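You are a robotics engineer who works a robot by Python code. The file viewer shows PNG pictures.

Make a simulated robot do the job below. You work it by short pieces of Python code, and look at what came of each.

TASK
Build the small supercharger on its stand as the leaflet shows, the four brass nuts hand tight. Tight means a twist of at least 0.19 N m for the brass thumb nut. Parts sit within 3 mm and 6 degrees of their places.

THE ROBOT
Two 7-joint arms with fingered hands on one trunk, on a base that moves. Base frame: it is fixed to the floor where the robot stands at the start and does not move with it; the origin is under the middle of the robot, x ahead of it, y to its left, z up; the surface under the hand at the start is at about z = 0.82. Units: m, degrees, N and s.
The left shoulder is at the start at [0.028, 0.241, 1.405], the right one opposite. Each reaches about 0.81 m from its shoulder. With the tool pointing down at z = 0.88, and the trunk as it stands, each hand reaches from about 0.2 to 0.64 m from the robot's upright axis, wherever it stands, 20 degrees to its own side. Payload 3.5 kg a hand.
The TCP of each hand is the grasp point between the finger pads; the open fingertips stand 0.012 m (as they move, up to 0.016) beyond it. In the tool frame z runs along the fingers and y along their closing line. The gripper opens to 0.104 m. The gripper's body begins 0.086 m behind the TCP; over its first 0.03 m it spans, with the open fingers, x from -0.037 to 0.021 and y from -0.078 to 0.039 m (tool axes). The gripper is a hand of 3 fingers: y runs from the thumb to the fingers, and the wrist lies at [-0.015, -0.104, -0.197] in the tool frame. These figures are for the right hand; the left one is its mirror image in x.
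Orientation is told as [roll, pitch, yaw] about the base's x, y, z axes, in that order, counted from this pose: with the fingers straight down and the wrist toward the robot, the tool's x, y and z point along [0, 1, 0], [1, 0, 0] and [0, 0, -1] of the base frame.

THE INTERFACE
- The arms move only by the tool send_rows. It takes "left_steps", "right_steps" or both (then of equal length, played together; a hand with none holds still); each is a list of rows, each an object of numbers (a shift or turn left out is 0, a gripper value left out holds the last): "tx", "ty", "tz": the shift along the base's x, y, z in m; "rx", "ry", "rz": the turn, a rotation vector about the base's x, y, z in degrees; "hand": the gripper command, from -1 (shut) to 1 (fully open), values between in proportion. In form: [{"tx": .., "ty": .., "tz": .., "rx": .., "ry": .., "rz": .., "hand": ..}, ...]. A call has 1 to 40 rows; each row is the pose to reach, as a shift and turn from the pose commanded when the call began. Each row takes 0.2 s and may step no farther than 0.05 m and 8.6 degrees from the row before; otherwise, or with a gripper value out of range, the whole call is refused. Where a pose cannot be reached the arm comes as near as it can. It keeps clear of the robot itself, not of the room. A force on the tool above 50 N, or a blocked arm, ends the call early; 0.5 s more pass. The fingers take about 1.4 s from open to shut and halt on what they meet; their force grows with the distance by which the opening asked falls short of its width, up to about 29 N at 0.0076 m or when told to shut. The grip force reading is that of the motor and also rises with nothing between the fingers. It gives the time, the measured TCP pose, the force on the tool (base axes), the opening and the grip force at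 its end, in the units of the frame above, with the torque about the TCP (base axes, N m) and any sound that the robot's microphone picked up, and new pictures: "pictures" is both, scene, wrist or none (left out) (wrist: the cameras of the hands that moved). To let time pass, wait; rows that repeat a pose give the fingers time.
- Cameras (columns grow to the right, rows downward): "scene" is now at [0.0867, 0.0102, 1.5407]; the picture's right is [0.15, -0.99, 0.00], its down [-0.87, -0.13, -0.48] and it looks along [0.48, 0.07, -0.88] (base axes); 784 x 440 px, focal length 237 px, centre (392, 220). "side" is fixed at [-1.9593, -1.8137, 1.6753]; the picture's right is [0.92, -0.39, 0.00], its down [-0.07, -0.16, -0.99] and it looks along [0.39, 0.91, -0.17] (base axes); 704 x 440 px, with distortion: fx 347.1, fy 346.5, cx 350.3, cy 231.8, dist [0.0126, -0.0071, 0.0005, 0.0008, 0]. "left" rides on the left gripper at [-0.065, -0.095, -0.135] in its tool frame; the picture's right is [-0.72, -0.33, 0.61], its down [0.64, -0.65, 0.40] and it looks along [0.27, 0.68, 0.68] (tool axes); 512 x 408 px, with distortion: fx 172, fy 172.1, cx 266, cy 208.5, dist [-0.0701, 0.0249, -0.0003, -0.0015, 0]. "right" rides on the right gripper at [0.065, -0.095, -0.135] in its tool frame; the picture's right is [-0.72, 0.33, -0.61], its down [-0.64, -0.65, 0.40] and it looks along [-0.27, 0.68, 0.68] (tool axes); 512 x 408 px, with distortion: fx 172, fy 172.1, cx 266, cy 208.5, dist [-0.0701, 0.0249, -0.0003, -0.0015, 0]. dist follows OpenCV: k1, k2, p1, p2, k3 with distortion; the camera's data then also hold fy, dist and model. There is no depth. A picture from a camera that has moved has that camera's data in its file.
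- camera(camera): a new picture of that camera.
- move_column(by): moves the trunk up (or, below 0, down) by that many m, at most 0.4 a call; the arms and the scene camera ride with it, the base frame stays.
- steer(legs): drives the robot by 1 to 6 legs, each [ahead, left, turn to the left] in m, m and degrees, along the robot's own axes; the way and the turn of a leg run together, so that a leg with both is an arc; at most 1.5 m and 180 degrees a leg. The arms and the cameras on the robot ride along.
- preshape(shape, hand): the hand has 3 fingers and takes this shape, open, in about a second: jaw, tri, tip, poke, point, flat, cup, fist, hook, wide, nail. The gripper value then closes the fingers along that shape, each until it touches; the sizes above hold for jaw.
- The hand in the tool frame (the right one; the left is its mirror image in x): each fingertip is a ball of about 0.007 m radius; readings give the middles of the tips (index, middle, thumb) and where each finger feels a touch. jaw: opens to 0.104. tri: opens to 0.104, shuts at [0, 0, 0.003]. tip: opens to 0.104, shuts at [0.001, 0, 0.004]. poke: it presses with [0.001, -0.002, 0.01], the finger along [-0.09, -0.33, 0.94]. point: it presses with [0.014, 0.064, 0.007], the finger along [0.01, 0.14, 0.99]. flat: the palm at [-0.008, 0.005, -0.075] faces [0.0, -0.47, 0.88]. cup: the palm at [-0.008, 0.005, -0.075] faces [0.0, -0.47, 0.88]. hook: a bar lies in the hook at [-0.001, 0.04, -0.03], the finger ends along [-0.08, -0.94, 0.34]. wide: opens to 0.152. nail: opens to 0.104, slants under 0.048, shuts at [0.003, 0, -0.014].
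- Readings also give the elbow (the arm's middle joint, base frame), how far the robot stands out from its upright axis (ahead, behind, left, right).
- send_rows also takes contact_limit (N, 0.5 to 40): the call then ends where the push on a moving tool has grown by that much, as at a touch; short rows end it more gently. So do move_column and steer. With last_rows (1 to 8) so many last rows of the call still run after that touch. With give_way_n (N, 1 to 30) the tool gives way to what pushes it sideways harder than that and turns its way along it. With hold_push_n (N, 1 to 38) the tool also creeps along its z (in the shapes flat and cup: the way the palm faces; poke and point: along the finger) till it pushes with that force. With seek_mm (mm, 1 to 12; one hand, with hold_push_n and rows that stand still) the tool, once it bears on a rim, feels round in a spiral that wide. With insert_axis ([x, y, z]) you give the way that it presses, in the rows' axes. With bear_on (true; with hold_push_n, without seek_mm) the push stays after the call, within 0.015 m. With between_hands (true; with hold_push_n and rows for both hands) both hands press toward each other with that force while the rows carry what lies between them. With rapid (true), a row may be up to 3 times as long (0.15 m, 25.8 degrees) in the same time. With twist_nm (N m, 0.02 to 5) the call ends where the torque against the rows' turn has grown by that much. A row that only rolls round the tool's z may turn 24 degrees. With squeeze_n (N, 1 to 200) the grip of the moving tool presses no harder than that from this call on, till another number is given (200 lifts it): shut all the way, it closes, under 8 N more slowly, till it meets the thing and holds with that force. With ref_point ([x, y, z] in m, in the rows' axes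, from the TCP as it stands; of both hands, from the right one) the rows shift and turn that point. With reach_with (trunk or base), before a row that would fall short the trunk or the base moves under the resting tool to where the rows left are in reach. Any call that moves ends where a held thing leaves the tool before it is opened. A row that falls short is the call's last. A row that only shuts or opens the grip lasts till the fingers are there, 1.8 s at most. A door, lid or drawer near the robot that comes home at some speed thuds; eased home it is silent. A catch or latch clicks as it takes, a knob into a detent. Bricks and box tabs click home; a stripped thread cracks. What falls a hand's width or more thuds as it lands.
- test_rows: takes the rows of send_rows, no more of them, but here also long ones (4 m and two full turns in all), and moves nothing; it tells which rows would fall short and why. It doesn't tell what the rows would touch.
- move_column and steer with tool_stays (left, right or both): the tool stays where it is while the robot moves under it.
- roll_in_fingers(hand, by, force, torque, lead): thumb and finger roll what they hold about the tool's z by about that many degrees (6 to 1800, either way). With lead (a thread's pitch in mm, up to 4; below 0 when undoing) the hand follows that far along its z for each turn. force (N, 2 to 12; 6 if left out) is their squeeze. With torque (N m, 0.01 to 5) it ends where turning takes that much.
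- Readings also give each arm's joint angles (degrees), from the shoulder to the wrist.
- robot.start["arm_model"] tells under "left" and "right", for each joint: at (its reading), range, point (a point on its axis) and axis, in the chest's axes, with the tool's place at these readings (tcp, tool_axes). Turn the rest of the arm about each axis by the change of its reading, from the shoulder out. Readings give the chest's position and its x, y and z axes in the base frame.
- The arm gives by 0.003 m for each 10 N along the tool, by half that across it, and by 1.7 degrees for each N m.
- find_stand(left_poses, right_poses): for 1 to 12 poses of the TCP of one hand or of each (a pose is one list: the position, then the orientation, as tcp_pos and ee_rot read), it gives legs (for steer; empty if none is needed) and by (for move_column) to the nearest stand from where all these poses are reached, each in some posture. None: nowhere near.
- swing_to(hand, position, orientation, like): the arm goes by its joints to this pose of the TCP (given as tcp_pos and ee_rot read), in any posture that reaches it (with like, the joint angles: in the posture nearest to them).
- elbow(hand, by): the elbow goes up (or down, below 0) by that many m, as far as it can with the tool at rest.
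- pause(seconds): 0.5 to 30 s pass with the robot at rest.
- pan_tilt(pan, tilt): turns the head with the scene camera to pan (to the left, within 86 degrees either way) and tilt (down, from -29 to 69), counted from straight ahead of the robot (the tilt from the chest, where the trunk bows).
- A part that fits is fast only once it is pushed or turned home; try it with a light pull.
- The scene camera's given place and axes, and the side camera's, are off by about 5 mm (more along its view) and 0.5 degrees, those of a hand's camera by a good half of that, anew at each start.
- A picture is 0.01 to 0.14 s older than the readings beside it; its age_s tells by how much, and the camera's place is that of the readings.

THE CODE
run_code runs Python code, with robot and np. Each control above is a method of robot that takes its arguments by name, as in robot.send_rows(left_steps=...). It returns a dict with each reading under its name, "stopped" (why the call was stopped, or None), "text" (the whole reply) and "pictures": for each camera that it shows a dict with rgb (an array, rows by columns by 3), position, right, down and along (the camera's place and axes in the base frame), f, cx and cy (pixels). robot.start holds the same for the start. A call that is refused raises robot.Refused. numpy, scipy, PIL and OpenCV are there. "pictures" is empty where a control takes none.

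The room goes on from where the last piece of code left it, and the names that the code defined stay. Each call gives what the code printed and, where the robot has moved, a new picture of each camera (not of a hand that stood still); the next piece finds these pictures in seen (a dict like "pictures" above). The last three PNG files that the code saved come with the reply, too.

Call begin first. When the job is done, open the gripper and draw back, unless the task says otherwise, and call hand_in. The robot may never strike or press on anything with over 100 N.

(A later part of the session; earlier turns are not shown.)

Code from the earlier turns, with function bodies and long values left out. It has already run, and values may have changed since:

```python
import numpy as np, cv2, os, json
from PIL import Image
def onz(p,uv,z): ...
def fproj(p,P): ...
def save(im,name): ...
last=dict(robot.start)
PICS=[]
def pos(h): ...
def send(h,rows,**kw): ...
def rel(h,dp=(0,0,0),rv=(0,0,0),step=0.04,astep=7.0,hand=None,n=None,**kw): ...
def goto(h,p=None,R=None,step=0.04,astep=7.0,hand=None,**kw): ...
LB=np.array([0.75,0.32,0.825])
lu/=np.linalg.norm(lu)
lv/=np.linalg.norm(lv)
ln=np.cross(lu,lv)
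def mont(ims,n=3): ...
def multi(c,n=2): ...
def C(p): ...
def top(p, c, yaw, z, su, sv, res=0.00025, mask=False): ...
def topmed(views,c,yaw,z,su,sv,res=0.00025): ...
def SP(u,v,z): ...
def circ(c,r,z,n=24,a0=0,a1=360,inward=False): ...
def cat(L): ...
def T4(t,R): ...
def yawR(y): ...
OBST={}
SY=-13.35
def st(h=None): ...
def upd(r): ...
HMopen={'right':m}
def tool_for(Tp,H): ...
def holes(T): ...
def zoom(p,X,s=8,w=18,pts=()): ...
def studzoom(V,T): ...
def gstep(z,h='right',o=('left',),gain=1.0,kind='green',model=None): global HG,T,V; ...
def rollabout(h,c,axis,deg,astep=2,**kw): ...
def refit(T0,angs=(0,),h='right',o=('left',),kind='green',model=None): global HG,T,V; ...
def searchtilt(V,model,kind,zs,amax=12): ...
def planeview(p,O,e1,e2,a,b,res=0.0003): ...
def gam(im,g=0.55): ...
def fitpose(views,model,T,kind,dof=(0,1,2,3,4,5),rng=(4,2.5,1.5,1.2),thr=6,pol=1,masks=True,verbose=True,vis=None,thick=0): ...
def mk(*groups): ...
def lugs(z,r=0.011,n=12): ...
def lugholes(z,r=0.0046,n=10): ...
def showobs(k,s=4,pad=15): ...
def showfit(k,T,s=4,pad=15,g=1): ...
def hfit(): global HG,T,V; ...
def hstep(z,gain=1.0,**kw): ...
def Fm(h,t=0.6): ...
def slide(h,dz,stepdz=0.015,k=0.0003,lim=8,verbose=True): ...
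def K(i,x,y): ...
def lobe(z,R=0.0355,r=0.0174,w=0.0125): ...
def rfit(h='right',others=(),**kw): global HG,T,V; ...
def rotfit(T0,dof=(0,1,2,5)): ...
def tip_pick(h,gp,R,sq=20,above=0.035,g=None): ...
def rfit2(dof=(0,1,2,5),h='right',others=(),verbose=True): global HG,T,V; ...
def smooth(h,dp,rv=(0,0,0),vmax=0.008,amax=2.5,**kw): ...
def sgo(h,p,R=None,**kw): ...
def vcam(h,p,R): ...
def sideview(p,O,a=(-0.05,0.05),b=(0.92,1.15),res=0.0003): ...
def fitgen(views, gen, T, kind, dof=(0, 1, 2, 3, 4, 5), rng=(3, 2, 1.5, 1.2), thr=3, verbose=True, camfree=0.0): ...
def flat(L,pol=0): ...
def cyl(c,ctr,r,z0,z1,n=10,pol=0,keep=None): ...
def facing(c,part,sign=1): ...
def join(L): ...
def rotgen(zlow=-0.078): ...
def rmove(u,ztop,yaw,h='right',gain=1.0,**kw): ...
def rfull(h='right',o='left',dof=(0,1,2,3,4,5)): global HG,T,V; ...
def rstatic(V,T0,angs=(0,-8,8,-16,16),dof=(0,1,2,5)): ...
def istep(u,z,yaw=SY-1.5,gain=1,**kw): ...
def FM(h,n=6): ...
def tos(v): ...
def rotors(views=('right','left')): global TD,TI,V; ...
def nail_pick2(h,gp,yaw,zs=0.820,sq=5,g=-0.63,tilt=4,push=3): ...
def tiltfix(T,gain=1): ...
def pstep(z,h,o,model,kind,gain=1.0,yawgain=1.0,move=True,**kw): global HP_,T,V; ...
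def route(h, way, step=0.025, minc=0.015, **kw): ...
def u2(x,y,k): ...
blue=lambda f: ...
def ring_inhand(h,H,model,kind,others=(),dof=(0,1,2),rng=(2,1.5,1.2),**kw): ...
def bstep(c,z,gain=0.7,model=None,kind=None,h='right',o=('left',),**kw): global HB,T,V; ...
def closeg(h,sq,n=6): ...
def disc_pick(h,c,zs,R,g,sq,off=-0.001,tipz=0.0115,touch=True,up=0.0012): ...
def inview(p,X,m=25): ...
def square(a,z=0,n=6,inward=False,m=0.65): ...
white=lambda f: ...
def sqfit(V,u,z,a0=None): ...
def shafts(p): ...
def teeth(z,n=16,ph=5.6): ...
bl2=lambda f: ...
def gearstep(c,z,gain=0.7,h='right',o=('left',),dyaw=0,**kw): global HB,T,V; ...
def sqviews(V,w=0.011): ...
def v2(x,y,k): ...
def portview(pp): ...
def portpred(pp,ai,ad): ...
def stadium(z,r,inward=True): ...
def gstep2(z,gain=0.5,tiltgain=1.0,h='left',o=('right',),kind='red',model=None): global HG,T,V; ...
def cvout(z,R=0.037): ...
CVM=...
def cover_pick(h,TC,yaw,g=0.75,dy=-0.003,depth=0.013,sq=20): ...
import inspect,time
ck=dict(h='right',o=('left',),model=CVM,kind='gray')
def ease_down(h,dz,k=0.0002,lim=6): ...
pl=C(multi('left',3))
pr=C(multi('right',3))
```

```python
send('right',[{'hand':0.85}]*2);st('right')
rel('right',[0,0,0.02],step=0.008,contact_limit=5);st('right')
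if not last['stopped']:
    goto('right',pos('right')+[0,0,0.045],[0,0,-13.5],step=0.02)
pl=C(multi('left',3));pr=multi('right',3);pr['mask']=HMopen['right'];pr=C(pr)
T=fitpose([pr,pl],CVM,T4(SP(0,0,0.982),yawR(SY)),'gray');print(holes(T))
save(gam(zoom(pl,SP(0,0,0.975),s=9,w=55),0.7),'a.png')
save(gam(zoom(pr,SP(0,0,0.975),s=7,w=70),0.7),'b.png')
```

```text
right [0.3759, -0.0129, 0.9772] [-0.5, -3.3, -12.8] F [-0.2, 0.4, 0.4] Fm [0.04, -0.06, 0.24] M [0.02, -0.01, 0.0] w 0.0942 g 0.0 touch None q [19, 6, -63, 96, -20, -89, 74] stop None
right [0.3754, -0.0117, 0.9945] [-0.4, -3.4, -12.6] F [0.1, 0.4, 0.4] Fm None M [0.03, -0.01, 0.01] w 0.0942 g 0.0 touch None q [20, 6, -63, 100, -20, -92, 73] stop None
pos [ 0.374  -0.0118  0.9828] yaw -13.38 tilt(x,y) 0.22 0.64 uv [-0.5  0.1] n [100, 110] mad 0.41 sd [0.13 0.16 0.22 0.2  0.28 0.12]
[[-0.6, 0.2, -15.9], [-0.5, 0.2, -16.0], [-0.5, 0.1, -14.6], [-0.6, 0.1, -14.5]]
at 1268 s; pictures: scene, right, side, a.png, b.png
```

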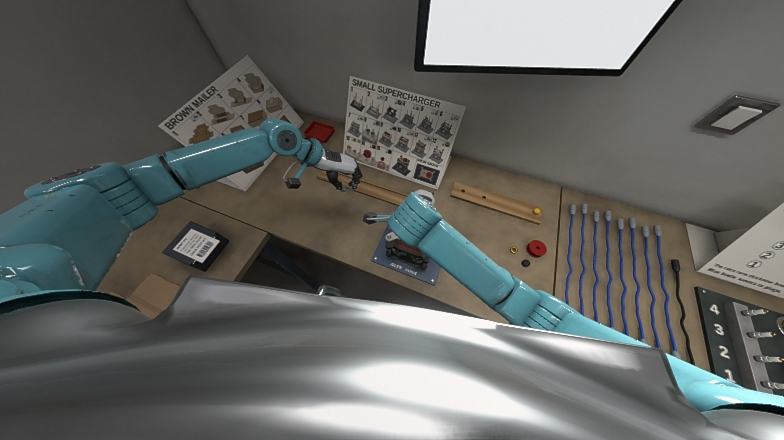

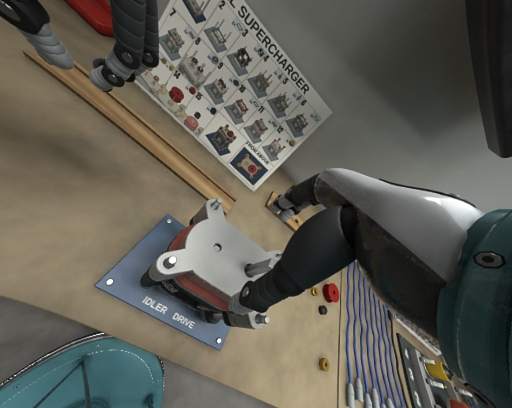

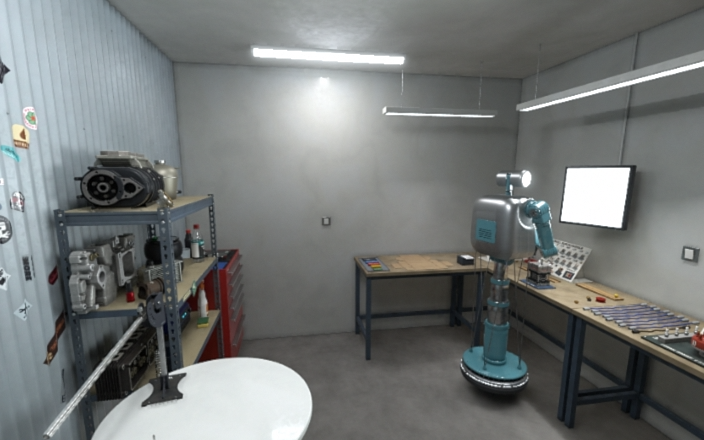

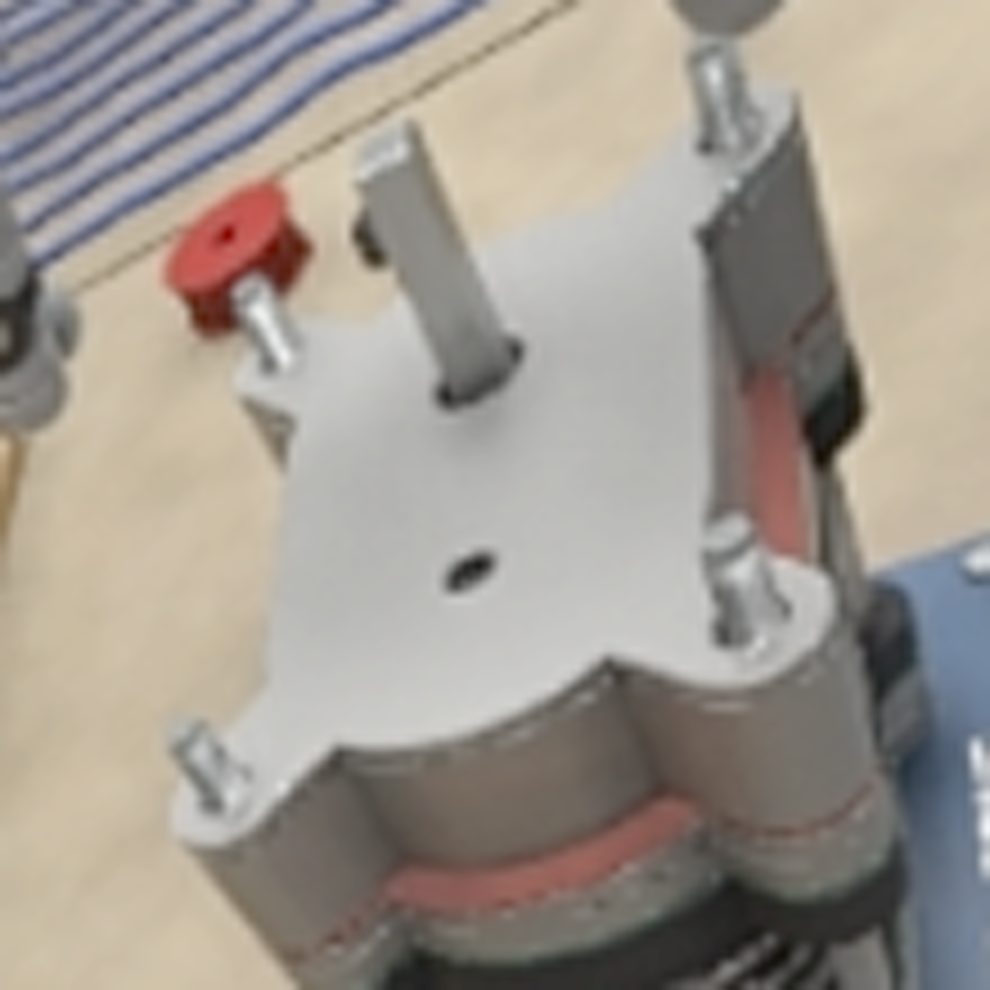

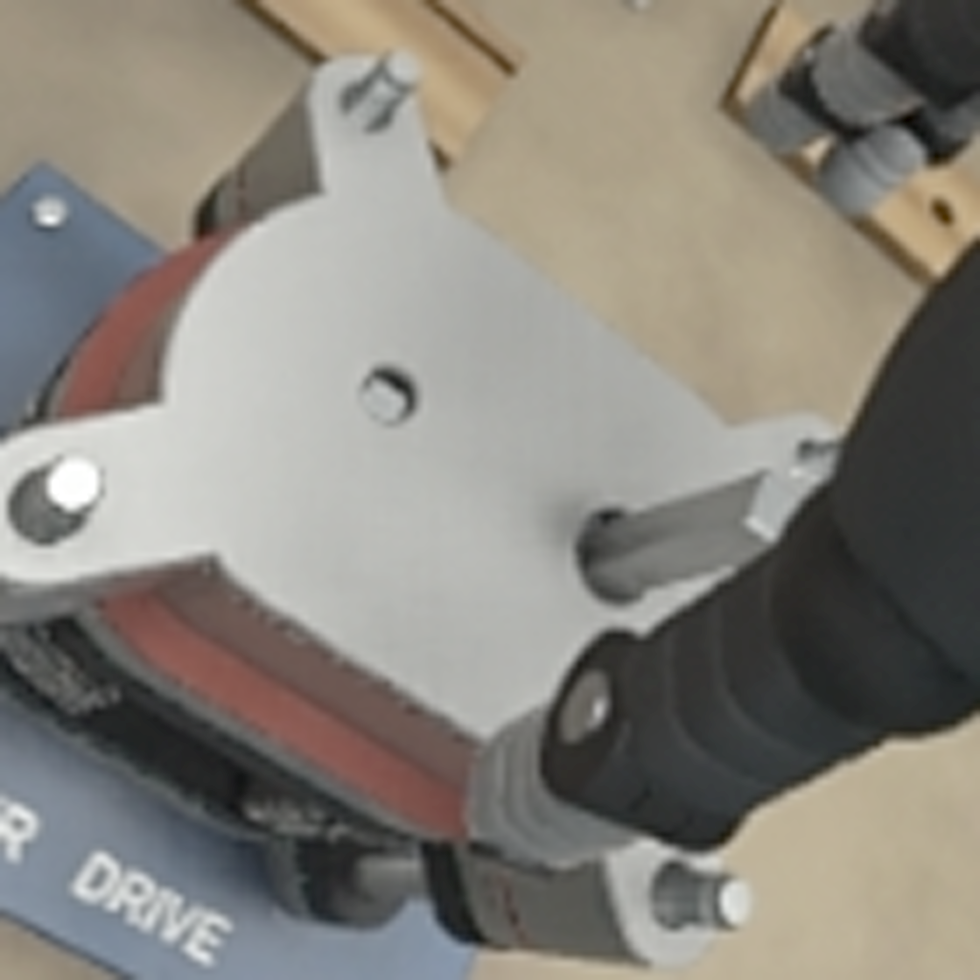

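```python
import os
print([ (f,Image.open(f).size) for f in os.listdir('.') if f.endswith('.png')])
print(type(PICS), list(PICS.keys()) if isinstance(PICS,dict) else len(PICS))
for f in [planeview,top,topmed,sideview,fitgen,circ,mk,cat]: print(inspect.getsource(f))
print(OBST.keys())
```

```text
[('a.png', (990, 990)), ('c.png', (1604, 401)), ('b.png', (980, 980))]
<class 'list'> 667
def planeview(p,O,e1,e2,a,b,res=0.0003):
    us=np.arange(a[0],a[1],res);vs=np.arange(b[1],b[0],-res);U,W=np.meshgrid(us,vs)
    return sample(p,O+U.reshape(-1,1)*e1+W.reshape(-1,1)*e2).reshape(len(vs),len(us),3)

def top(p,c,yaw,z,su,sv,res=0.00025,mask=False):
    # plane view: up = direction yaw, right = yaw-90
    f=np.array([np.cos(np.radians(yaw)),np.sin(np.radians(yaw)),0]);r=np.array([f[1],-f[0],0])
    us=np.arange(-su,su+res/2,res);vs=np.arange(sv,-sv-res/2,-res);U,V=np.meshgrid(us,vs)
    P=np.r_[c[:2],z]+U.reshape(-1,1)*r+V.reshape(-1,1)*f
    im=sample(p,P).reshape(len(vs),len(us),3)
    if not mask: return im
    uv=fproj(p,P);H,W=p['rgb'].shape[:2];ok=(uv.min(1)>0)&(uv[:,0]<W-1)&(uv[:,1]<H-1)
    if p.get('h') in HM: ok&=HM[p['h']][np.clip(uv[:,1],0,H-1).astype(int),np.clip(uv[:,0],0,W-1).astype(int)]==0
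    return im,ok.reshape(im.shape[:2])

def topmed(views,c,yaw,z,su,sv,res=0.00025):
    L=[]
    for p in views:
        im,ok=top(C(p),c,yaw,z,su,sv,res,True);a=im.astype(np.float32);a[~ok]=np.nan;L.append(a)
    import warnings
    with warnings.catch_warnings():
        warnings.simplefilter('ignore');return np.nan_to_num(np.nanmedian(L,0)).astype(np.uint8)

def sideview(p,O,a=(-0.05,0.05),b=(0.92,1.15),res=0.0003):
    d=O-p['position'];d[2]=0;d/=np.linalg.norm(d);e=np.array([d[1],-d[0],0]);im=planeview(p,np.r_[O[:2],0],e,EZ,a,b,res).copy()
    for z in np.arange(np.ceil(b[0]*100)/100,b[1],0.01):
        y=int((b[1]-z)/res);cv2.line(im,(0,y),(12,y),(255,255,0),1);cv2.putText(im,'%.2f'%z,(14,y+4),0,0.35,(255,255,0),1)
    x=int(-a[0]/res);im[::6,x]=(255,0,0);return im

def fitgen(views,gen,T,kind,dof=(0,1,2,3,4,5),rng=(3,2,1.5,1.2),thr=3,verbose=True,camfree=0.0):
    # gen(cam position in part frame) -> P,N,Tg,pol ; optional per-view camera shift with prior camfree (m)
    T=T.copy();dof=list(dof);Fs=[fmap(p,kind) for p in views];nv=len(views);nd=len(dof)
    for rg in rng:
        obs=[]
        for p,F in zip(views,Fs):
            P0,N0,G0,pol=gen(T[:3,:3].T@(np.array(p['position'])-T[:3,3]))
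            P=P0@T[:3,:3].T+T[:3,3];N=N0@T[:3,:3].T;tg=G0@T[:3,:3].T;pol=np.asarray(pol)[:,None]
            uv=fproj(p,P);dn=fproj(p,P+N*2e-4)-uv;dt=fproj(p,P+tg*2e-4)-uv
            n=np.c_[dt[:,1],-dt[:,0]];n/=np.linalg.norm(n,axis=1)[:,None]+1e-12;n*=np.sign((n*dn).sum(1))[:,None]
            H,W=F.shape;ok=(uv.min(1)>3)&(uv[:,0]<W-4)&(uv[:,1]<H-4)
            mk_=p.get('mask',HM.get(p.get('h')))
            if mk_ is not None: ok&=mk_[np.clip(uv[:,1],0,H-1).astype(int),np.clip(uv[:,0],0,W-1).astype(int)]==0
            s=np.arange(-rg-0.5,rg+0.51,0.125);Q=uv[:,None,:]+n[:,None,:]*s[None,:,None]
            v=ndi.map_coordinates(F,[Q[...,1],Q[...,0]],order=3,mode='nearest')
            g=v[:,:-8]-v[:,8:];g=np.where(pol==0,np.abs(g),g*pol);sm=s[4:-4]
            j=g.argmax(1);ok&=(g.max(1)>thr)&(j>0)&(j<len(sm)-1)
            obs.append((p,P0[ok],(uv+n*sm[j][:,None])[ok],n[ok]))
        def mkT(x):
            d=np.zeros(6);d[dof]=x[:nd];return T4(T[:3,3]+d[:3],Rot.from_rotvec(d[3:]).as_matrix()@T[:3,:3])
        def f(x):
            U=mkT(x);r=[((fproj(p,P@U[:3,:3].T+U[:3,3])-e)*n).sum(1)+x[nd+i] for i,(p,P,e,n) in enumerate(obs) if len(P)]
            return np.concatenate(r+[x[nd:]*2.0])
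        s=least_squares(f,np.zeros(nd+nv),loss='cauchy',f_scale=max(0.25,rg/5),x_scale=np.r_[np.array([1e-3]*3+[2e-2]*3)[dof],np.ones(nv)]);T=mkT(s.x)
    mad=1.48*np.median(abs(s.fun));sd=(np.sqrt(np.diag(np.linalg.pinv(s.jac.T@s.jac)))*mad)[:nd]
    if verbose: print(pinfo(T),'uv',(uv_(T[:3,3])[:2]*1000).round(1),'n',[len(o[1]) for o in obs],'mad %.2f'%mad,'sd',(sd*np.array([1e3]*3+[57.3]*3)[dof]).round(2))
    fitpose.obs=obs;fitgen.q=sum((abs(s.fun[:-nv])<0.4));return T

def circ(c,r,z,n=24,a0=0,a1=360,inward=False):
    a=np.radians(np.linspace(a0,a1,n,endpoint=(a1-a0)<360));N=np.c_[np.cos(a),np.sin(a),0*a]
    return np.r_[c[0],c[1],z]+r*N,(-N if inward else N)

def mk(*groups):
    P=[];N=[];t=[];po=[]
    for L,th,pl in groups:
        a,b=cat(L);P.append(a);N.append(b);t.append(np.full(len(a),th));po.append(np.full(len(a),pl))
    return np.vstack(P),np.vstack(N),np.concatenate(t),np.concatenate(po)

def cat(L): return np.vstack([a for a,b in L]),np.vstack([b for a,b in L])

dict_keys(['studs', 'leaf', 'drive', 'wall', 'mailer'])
at 1268 s; pictures: none, as the robot has not moved
```

```python
L=np.array(OBST['leaf']);print(L.shape,L.min(0),L.max(0))
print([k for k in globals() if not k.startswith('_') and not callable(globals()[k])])
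c=L.mean(0);U_,S_,Vt=np.linalg.svd(L-c);print(c,Vt,S_)
```

```text
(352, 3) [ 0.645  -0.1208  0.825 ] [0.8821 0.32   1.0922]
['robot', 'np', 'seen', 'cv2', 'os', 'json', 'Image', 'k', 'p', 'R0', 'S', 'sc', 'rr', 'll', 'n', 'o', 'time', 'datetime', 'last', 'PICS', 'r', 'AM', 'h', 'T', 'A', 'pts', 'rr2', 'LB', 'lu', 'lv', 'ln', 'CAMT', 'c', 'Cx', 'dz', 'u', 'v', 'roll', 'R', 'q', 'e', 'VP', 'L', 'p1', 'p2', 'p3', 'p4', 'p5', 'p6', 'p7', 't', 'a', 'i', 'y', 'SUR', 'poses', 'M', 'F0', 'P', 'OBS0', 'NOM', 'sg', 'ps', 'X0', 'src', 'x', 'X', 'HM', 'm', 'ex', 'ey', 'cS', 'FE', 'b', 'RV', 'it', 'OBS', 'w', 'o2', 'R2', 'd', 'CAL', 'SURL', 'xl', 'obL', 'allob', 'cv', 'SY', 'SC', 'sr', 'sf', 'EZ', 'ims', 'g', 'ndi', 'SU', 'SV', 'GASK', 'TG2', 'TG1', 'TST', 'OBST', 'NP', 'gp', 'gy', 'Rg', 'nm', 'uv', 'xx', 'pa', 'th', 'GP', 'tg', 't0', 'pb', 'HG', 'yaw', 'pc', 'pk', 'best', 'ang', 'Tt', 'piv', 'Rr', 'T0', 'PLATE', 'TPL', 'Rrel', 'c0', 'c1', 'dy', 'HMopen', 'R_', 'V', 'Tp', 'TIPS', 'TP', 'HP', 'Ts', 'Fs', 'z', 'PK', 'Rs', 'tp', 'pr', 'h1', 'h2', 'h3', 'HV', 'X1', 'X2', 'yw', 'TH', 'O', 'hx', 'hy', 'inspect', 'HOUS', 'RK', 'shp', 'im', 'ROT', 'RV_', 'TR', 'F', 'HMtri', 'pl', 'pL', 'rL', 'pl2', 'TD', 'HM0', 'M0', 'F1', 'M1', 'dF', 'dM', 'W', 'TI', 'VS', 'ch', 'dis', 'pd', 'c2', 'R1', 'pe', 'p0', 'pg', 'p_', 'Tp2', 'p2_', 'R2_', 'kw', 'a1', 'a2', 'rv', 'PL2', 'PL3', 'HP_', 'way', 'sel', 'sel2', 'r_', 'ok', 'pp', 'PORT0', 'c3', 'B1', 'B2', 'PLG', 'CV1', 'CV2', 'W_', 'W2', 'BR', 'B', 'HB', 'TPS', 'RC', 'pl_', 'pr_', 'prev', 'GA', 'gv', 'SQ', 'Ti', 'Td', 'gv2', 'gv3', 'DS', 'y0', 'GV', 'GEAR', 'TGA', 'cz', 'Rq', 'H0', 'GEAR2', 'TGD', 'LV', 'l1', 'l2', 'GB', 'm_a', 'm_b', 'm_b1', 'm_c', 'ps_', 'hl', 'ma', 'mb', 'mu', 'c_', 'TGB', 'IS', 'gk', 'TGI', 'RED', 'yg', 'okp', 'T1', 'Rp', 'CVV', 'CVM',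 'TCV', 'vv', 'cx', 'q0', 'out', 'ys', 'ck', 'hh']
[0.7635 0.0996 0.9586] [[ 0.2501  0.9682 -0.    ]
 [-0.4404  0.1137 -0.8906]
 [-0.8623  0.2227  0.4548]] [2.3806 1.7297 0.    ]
at 1268 s; pictures: none, as the robot has not moved
```

```python
print(LB,lu,lv,ln)
uu=(L-LB)@lu;vv_=(L-LB)@lv;print(uu.min(),uu.max(),vv_.min(),vv_.max())
cand=[]
for i,p in enumerate(PICS):
    try:
        q=p if isinstance(p,dict) else p[-1]
        if q['rgb'].shape[0]!=408: continue
        cand.append((i,q))
    except Exception as ex: pass
print(len(cand),type(PICS[0]))
def bestviews(X,n=3):
    out=[]
    for i,q in cand:
        d=np.array(X)-q['position'];r=np.linalg.norm(d)
        ca=d@np.array(q['along'])/r
        if ca<0.6: continue
        out.append((r*ca/np.sqrt(abs(d@ln)/r),i,q))
    out.sort(key=lambda t:t[0]);return out[:n]
for fu in (0.1,0.3,0.5,0.7,0.9):
    X=LB+lu*(uu.min()+fu*(uu.max()-uu.min()))+lv*(vv_.min()+0.05)
    print(fu,[(round(a,3),i) for a,i,q in bestviews(X)])
```

```text
[0.75  0.32  0.825] [-0.2501 -0.9682  0.    ] [ 0.4404 -0.1137  0.8906] [-0.8623  0.2227  0.4548]
-2.3580539280044542e-17 0.41999999999999993 -2.3046085571780327e-17 0.3000000000000001
661 <class 'dict'>
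0.1 [(np.float64(0.186), 5), (np.float64(0.196), 6), (np.float64(0.24), 534)]
0.3 [(np.float64(0.129), 6), (np.float64(0.193), 7), (np.float64(0.215), 3)]
0.5 [(np.float64(0.127), 7), (np.float64(0.172), 4), (np.float64(0.209), 589)]
0.7 [(np.float64(0.145), 2), (np.float64(0.193), 589), (np.float64(0.195), 590)]
0.9 [(np.float64(0.129), 325), (np.float64(0.13), 313), (np.float64(0.15), 498)]
at 1268 s; pictures: none, as the robot has not moved
```

```python
save(planeview(C(PICS[6]),LB,lu,lv,(0.0,0.22),(0.0,0.11),res=0.00015),'a.png')
save(planeview(C(PICS[7]),LB,lu,lv,(0.14,0.36),(0.0,0.11),res=0.00015),'b.png')
save(planeview(C(PICS[2]),LB,lu,lv,(0.24,0.42),(0.0,0.19),res=0.00017),'c.png')
```

```text
at 1268 s; pictures: a.png, b.png, c.png
```

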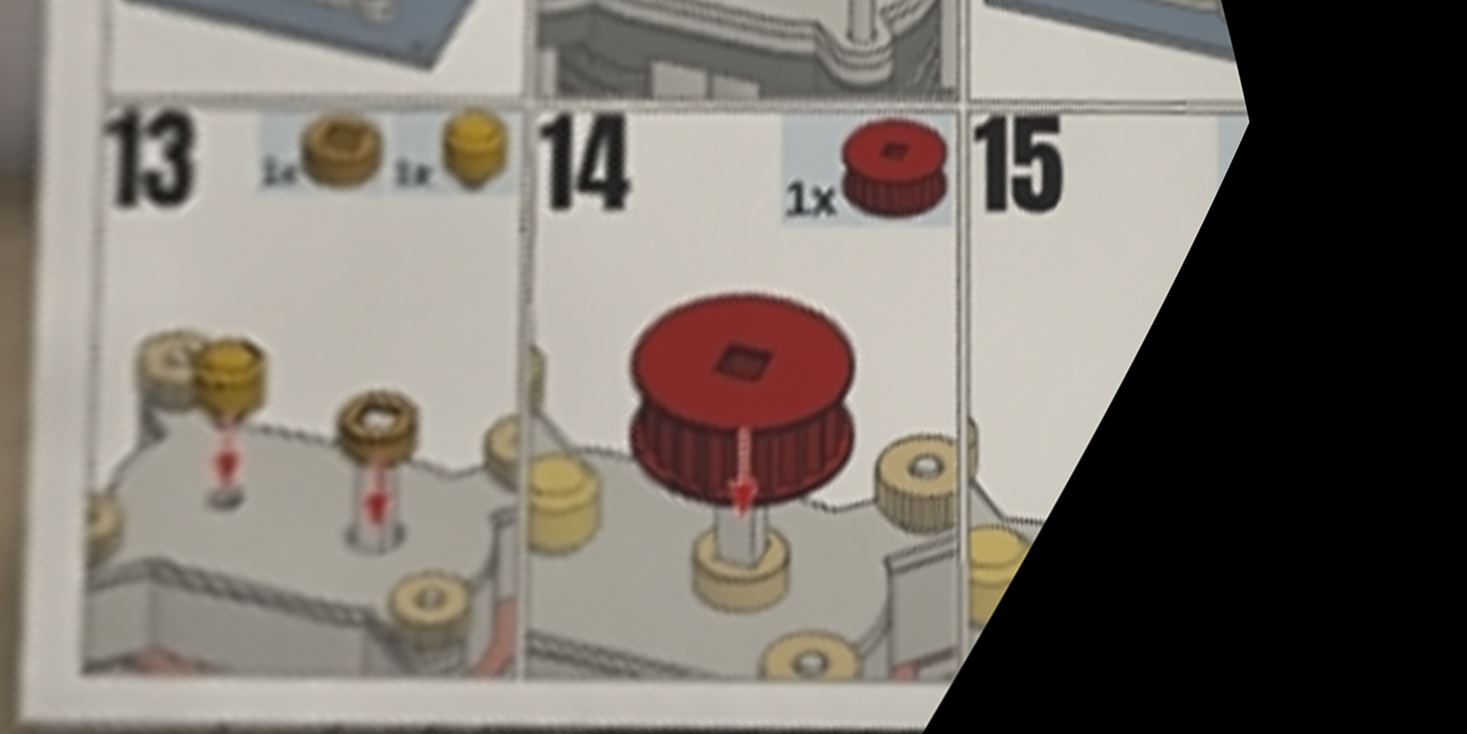

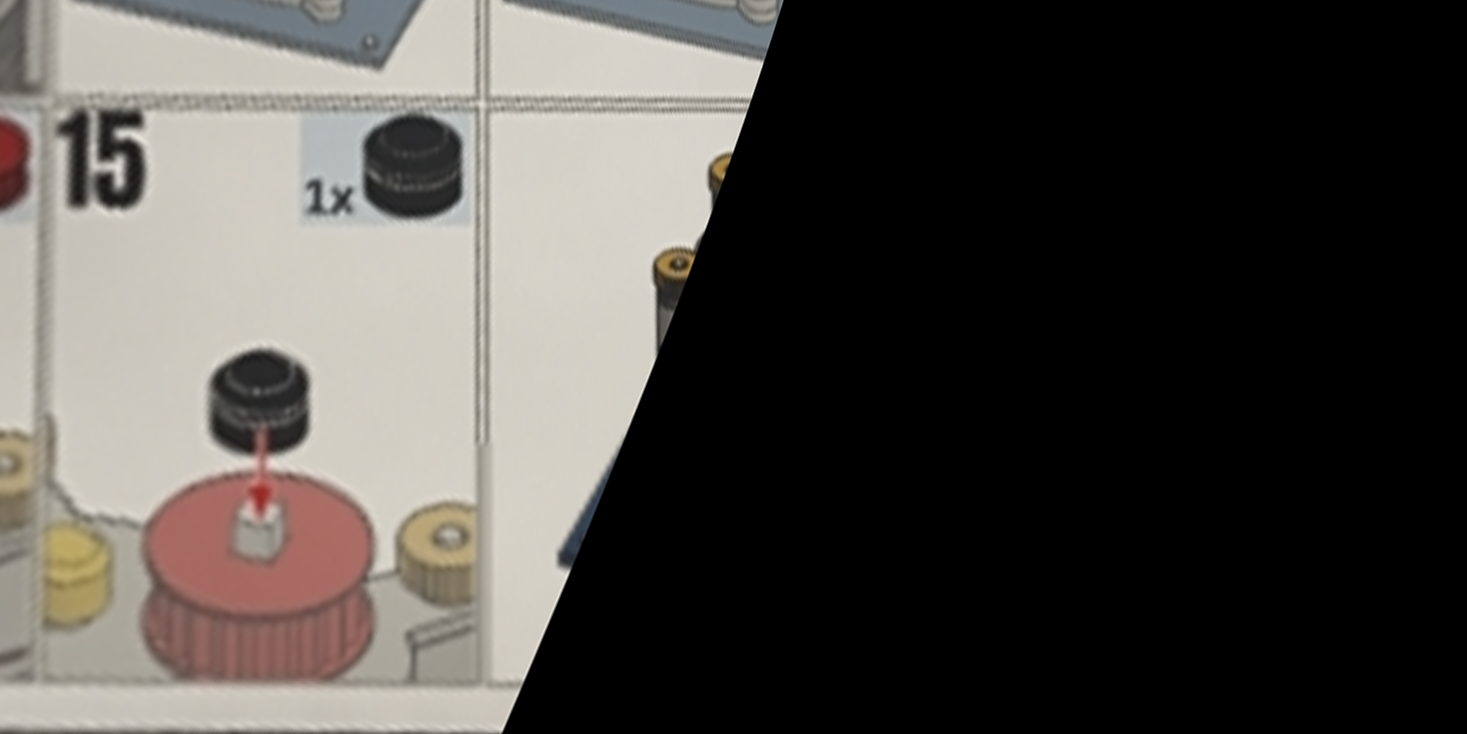

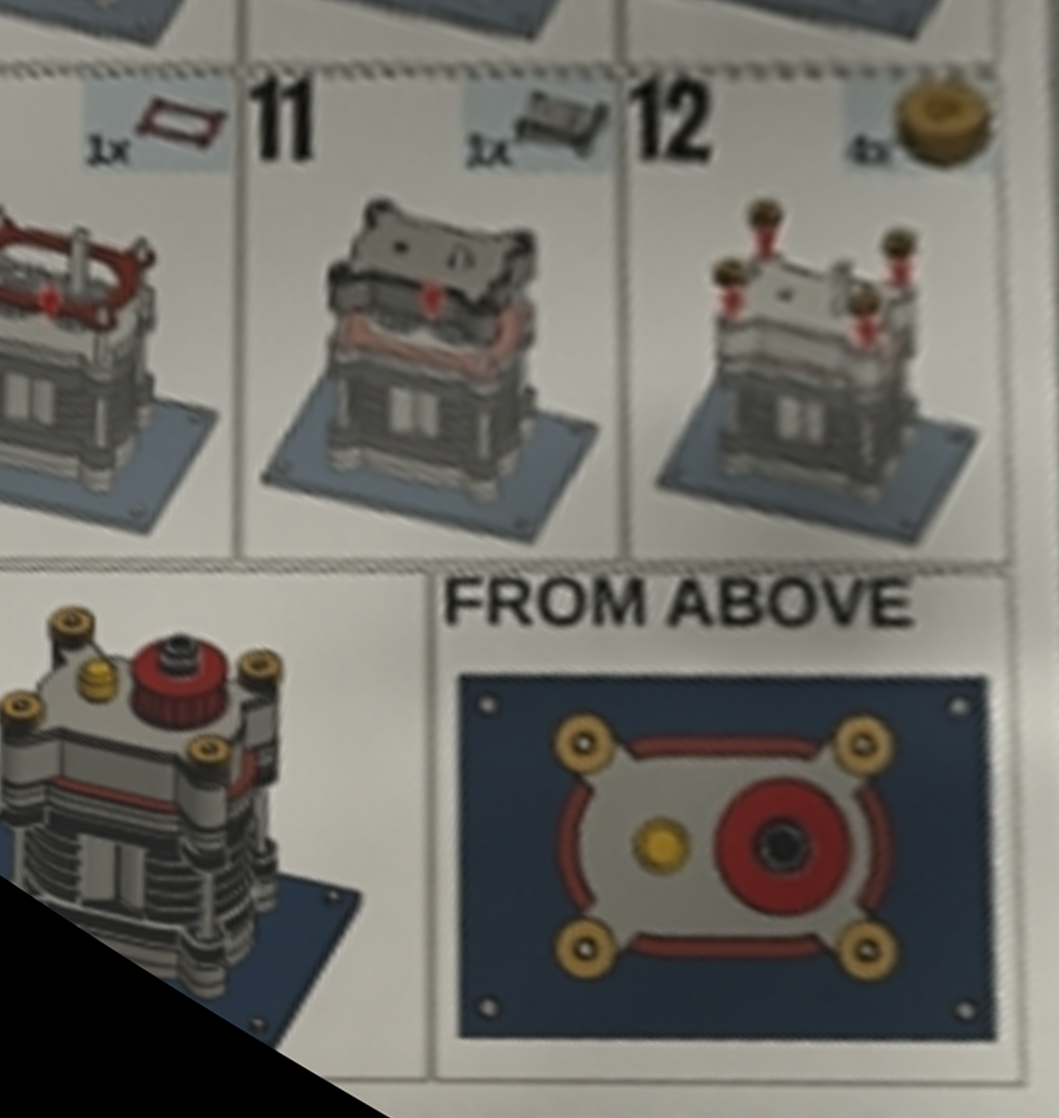

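```python
goto('right',np.array([0.376,-0.012,1.06]),[0,0,-13.5],step=0.02)
ok=route('right',[(np.array([0.36,-0.2,1.05]),[0,0,-20]),(np.array([0.30,-0.36,0.95]),[0,0,-30])],step=0.035)
upd(robot.preshape(shape='tip',hand='right'));st('right')
print(last['right_fingertips'])
N1=[multi('right',2)]
```

```text
worst (0.04, 'drive', 1, array([ 0.374, -0.043,  1.059]))
goto err [0.0008 0.0002 0.0034] [-0.1 -0.1  0. ]
goto err [-0.0005  0.0014 -0.0033] [-0.  -0.1 -0. ]
right [0.2999, -0.3617, 0.9533] [-0.1, 0.0, -29.9] F [0.3, -0.8, 0.5] Fm None M [0.01, 0.03, -0.02] w 0.0913 g 0.0 touch None q [-16, 56, -28, 119, -3, -66, 85] stop None
[[-0.0001, 0.0576, 0.0016], [-0.009, -0.0027, -0.0418], [-0.0008, -0.0591, 0.0006]]
at 1274 s; pictures: scene, right, side
```

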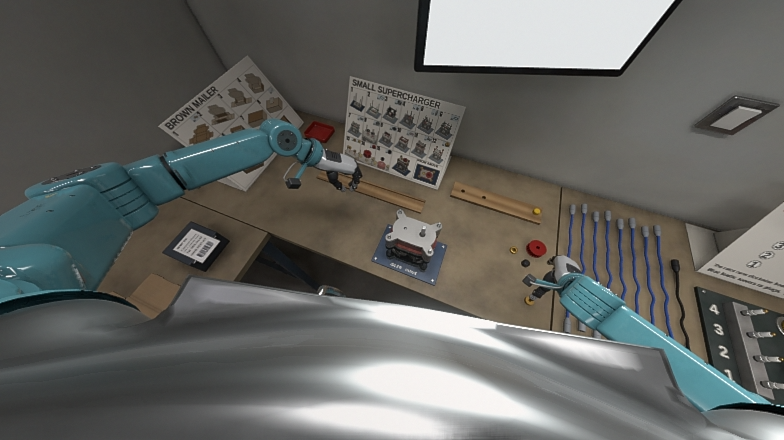

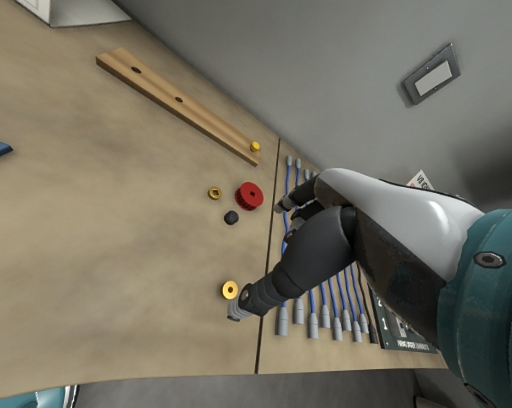

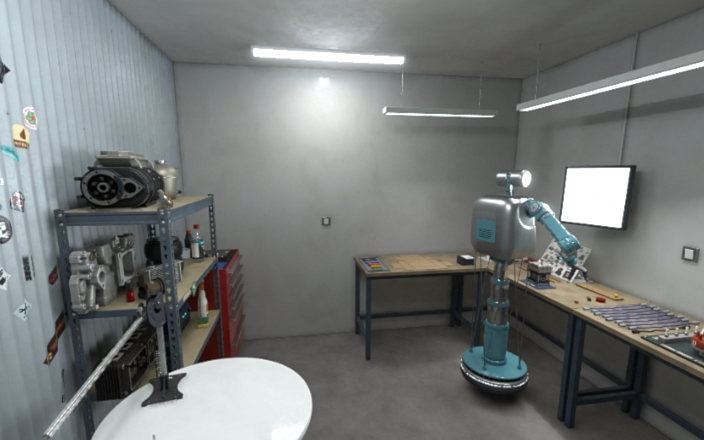

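```python
n0=onz(C(N1[0]),[230,289],0.832) ;print(n0)
n0=np.array(n0).ravel()
for d,yw_ in (([0.03,-0.03,0.05],-30),([0.0,-0.05,0.04],-60)):
    goto('right',n0+d,[0,0,yw_],step=0.03);N1.append(multi('right',2))
save(mont([zoom(C(p),n0,s=12,w=20) for p in N1]),'a.png');st('right')
```

```text
[ 0.2687 -0.3887  0.832 ]
goto err [ 0.0002 -0.002   0.0047] [-0.  -0.1 -0.1]
goto err [ 0.0011 -0.0003 -0.004 ] [0.1 0.3 0.1]
right [0.2676, -0.4384, 0.876] [0.2, -0.2, -60.1] F [0.1, 0.8, -0.1] Fm None M [-0.01, 0.0, -0.01] w 0.0914 g 0.1 touch None q [-19, 44, -21, 100, -9, -67, 102] stop None
at 1282 s; pictures: scene, right, side, a.png
```

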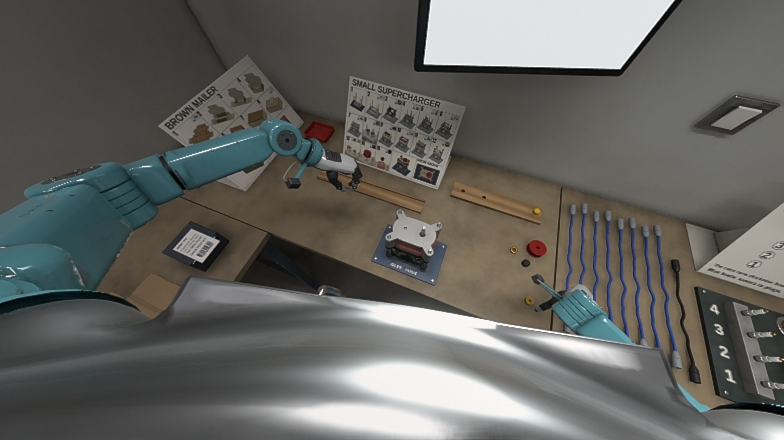

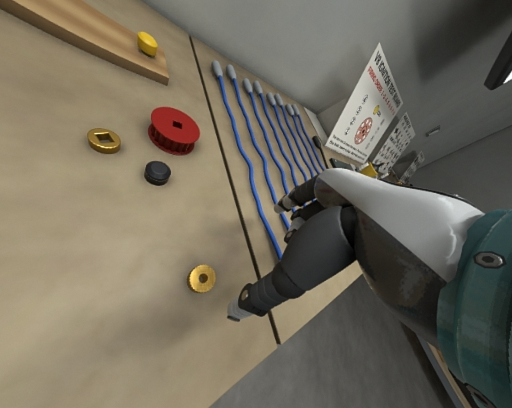

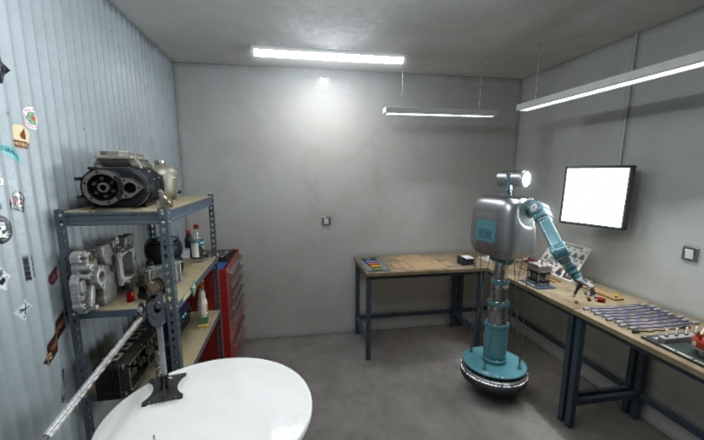

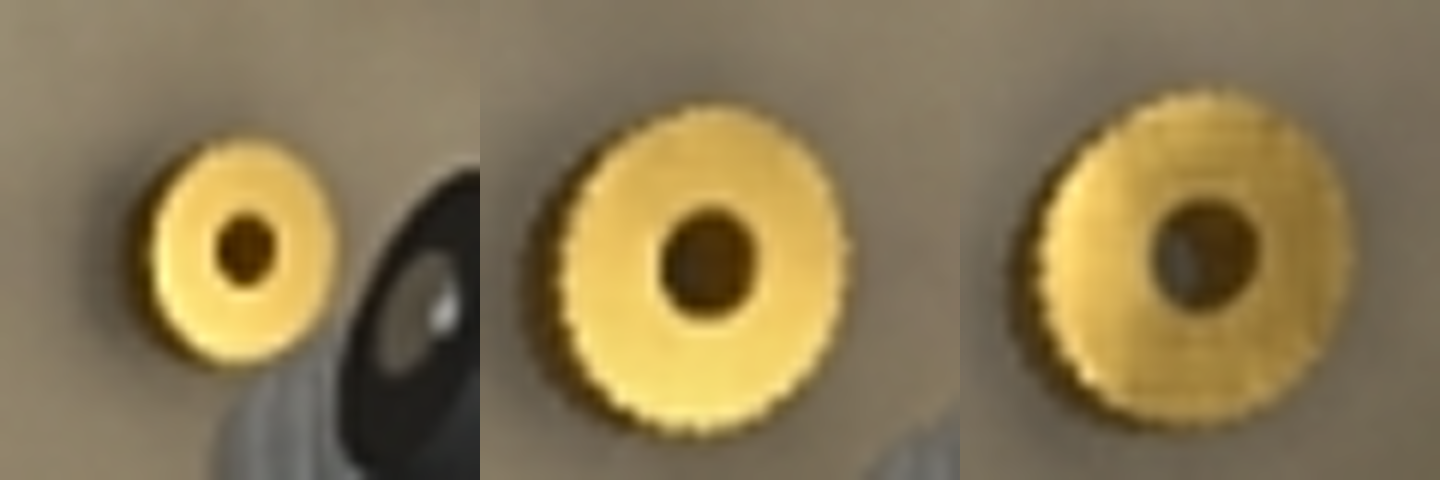

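```python
brass=lambda f:(f[...,0]+f[...,1])*0.5-f[...,2]*0.8
Z0=np.zeros((408,512),np.uint8)
def nm_(p): q=dict(p);q['mask']=Z0;return C(q)
goto('right',n0+[-0.03,-0.07,0.03],[0,0,-60],step=0.03);N1.append(multi('right',2))
goto('right',n0+[0.0,0.0,0.03],[0,0,-30],step=0.03);N1.append(multi('right',2))
for ro in (0.0115,0.012,0.0125):
    NUT=mk(([circ((0,0),ro,0,36)],0,1),([circ((0,0),0.004,0,16,inward=True)],0,1))
    Tn=fitpose([nm_(p) for p in N1],NUT,T4(n0,np.eye(3)),brass,dof=(0,1,2))
    for p,P,e,n in fitpose.obs:
        r=((fproj(p,P@Tn[:3,:3].T+Tn[:3,3])-e)*n).sum(1);o=np.linalg.norm(P,axis=1)>0.008;print(round(np.median(r[o]),2),round(np.median(r[~o]),2),end=' | ')
    print()
save(mont([zoom(C(p),n0,s=12,w=20,pts=NUT[0]+Tn[:3,3]) for p in N1]),'a.png');st('right')
```

```text
pos [ 0.268  -0.3867  0.8349] yaw 90.00 tilt(x,y) 0.00 0.00 uv [388.7 -16.4] n [52, 40, 43, 30, 52] mad 0.38 sd [0.09 0.18 0.4 ]
-0.59 -0.05 | -0.26 0.01 | -0.51 0.19 | -0.65 -0.03 | -0.42 0.01 | 
pos [ 0.2683 -0.3872  0.8342] yaw 90.00 tilt(x,y) 0.00 0.00 uv [389.1 -16. ] n [52, 42, 52, 40, 52] mad 0.36 sd [0.08 0.16 0.37]
-0.2 -0.09 | 0.17 -0.06 | -0.29 0.25 | -0.46 -0.14 | -0.1 0.05 | 
pos [ 0.2684 -0.3875  0.8339] yaw 90.00 tilt(x,y) 0.00 0.00 uv [389.3 -15.8] n [52, 46, 52, 52, 52] mad 0.37 sd [0.07 0.15 0.34]
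0.13 -0.11 | 0.06 -0.18 | 0.19 0.27 | -0.19 -0.03 | 0.32 0.1 | 
right [0.2692, -0.3899, 0.8639] [-0.4, 0.0, -30.0] F [0.6, 0.1, 0.4] Fm None M [-0.01, -0.02, -0.01] w 0.0914 g 0.0 touch None q [-19, 49, -30, 100, -14, -49, 91] stop None
at 1289 s; pictures: scene, right, side, a.png
```

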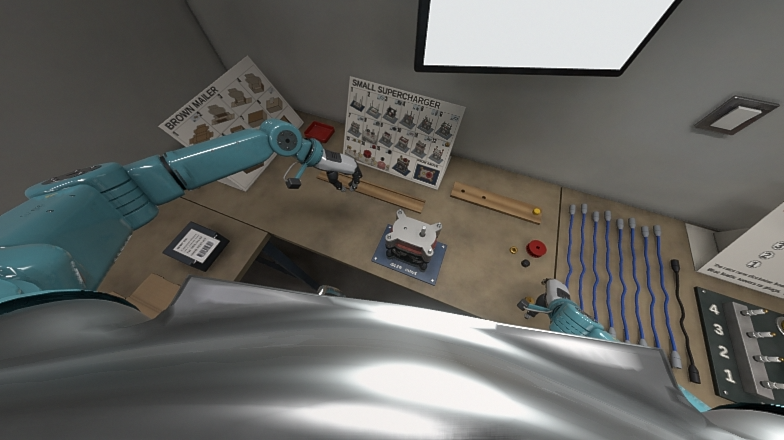

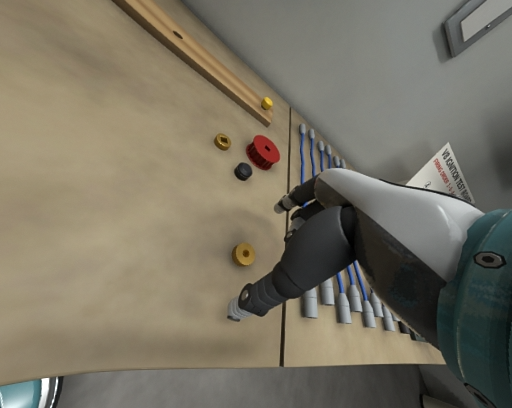

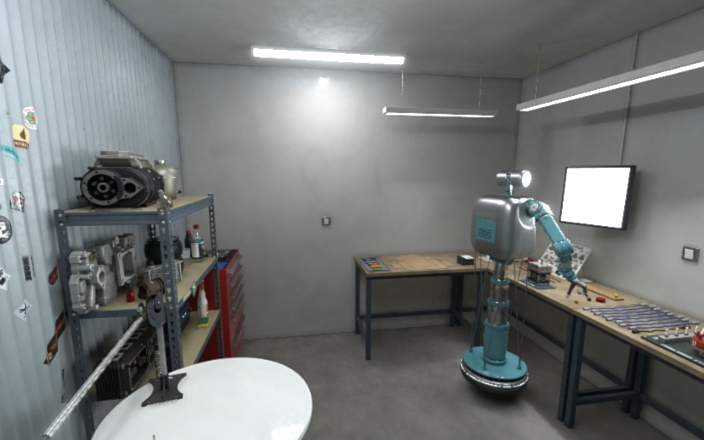

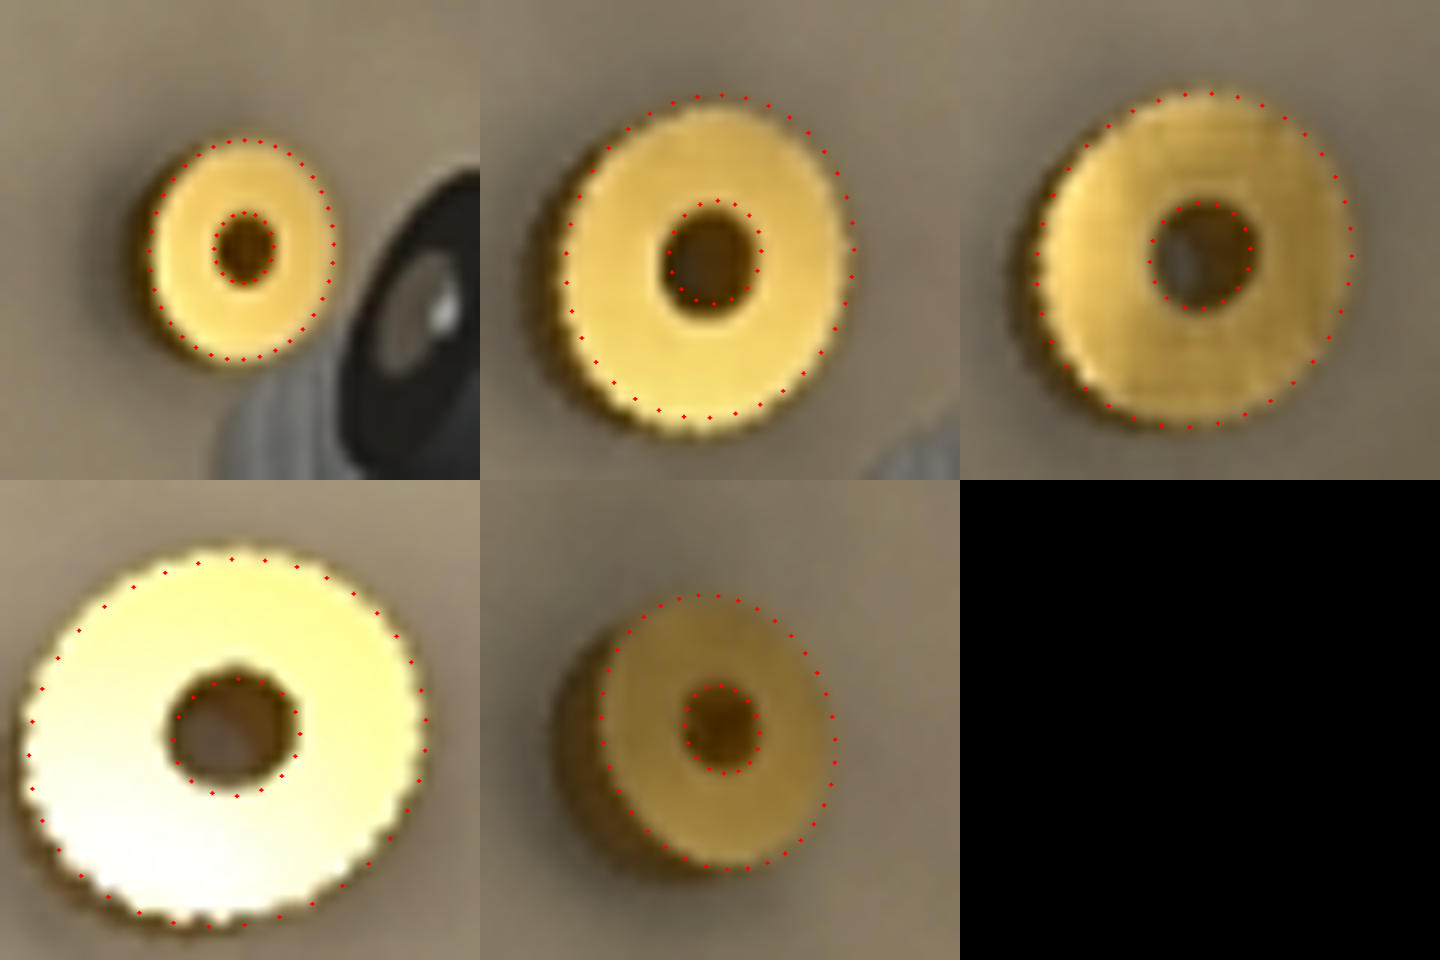

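```python
NUT=mk(([circ((0,0),0.0123,0,36)],0,1),([circ((0,0),0.004,0,16,inward=True)],0,1))
send('right',[{'hand':-0.2}]*2);print(last['right_fingertips'],last['right_width'])
pk=disc_pick('right',Tn[:3,3],0.8195,[0,0,-30],-0.2,12,off=0.0003)
```

```text
[[-0.0009, 0.0281, 0.0042], [-0.0089, -0.0034, -0.0474], [0.0002, -0.0283, 0.0029]] 0.0419
settle [ 0.0001 -0.      0.0002]
right [0.2669, -0.3876, 0.8323] [-0.1, 0.0, -30.0] F [-0.6, 0.1, 1.0] Fm [0.09, -0.01, 0.45] M [0.01, -0.02, 0.02] w 0.019 g 12.3 touch [[-0.0004, 0.0112, 0.0042], None, [0.0009, -0.0113, 0.0039]] q [-17, 45, -33, 93, -18, -45, 93] stop None
[[0.0, 0.015, 0.0035], [-0.0094, -0.0038, -0.0515], [-0.0001, -0.0177, 0.0034]]
at 1300 s; pictures: scene, right, side
```

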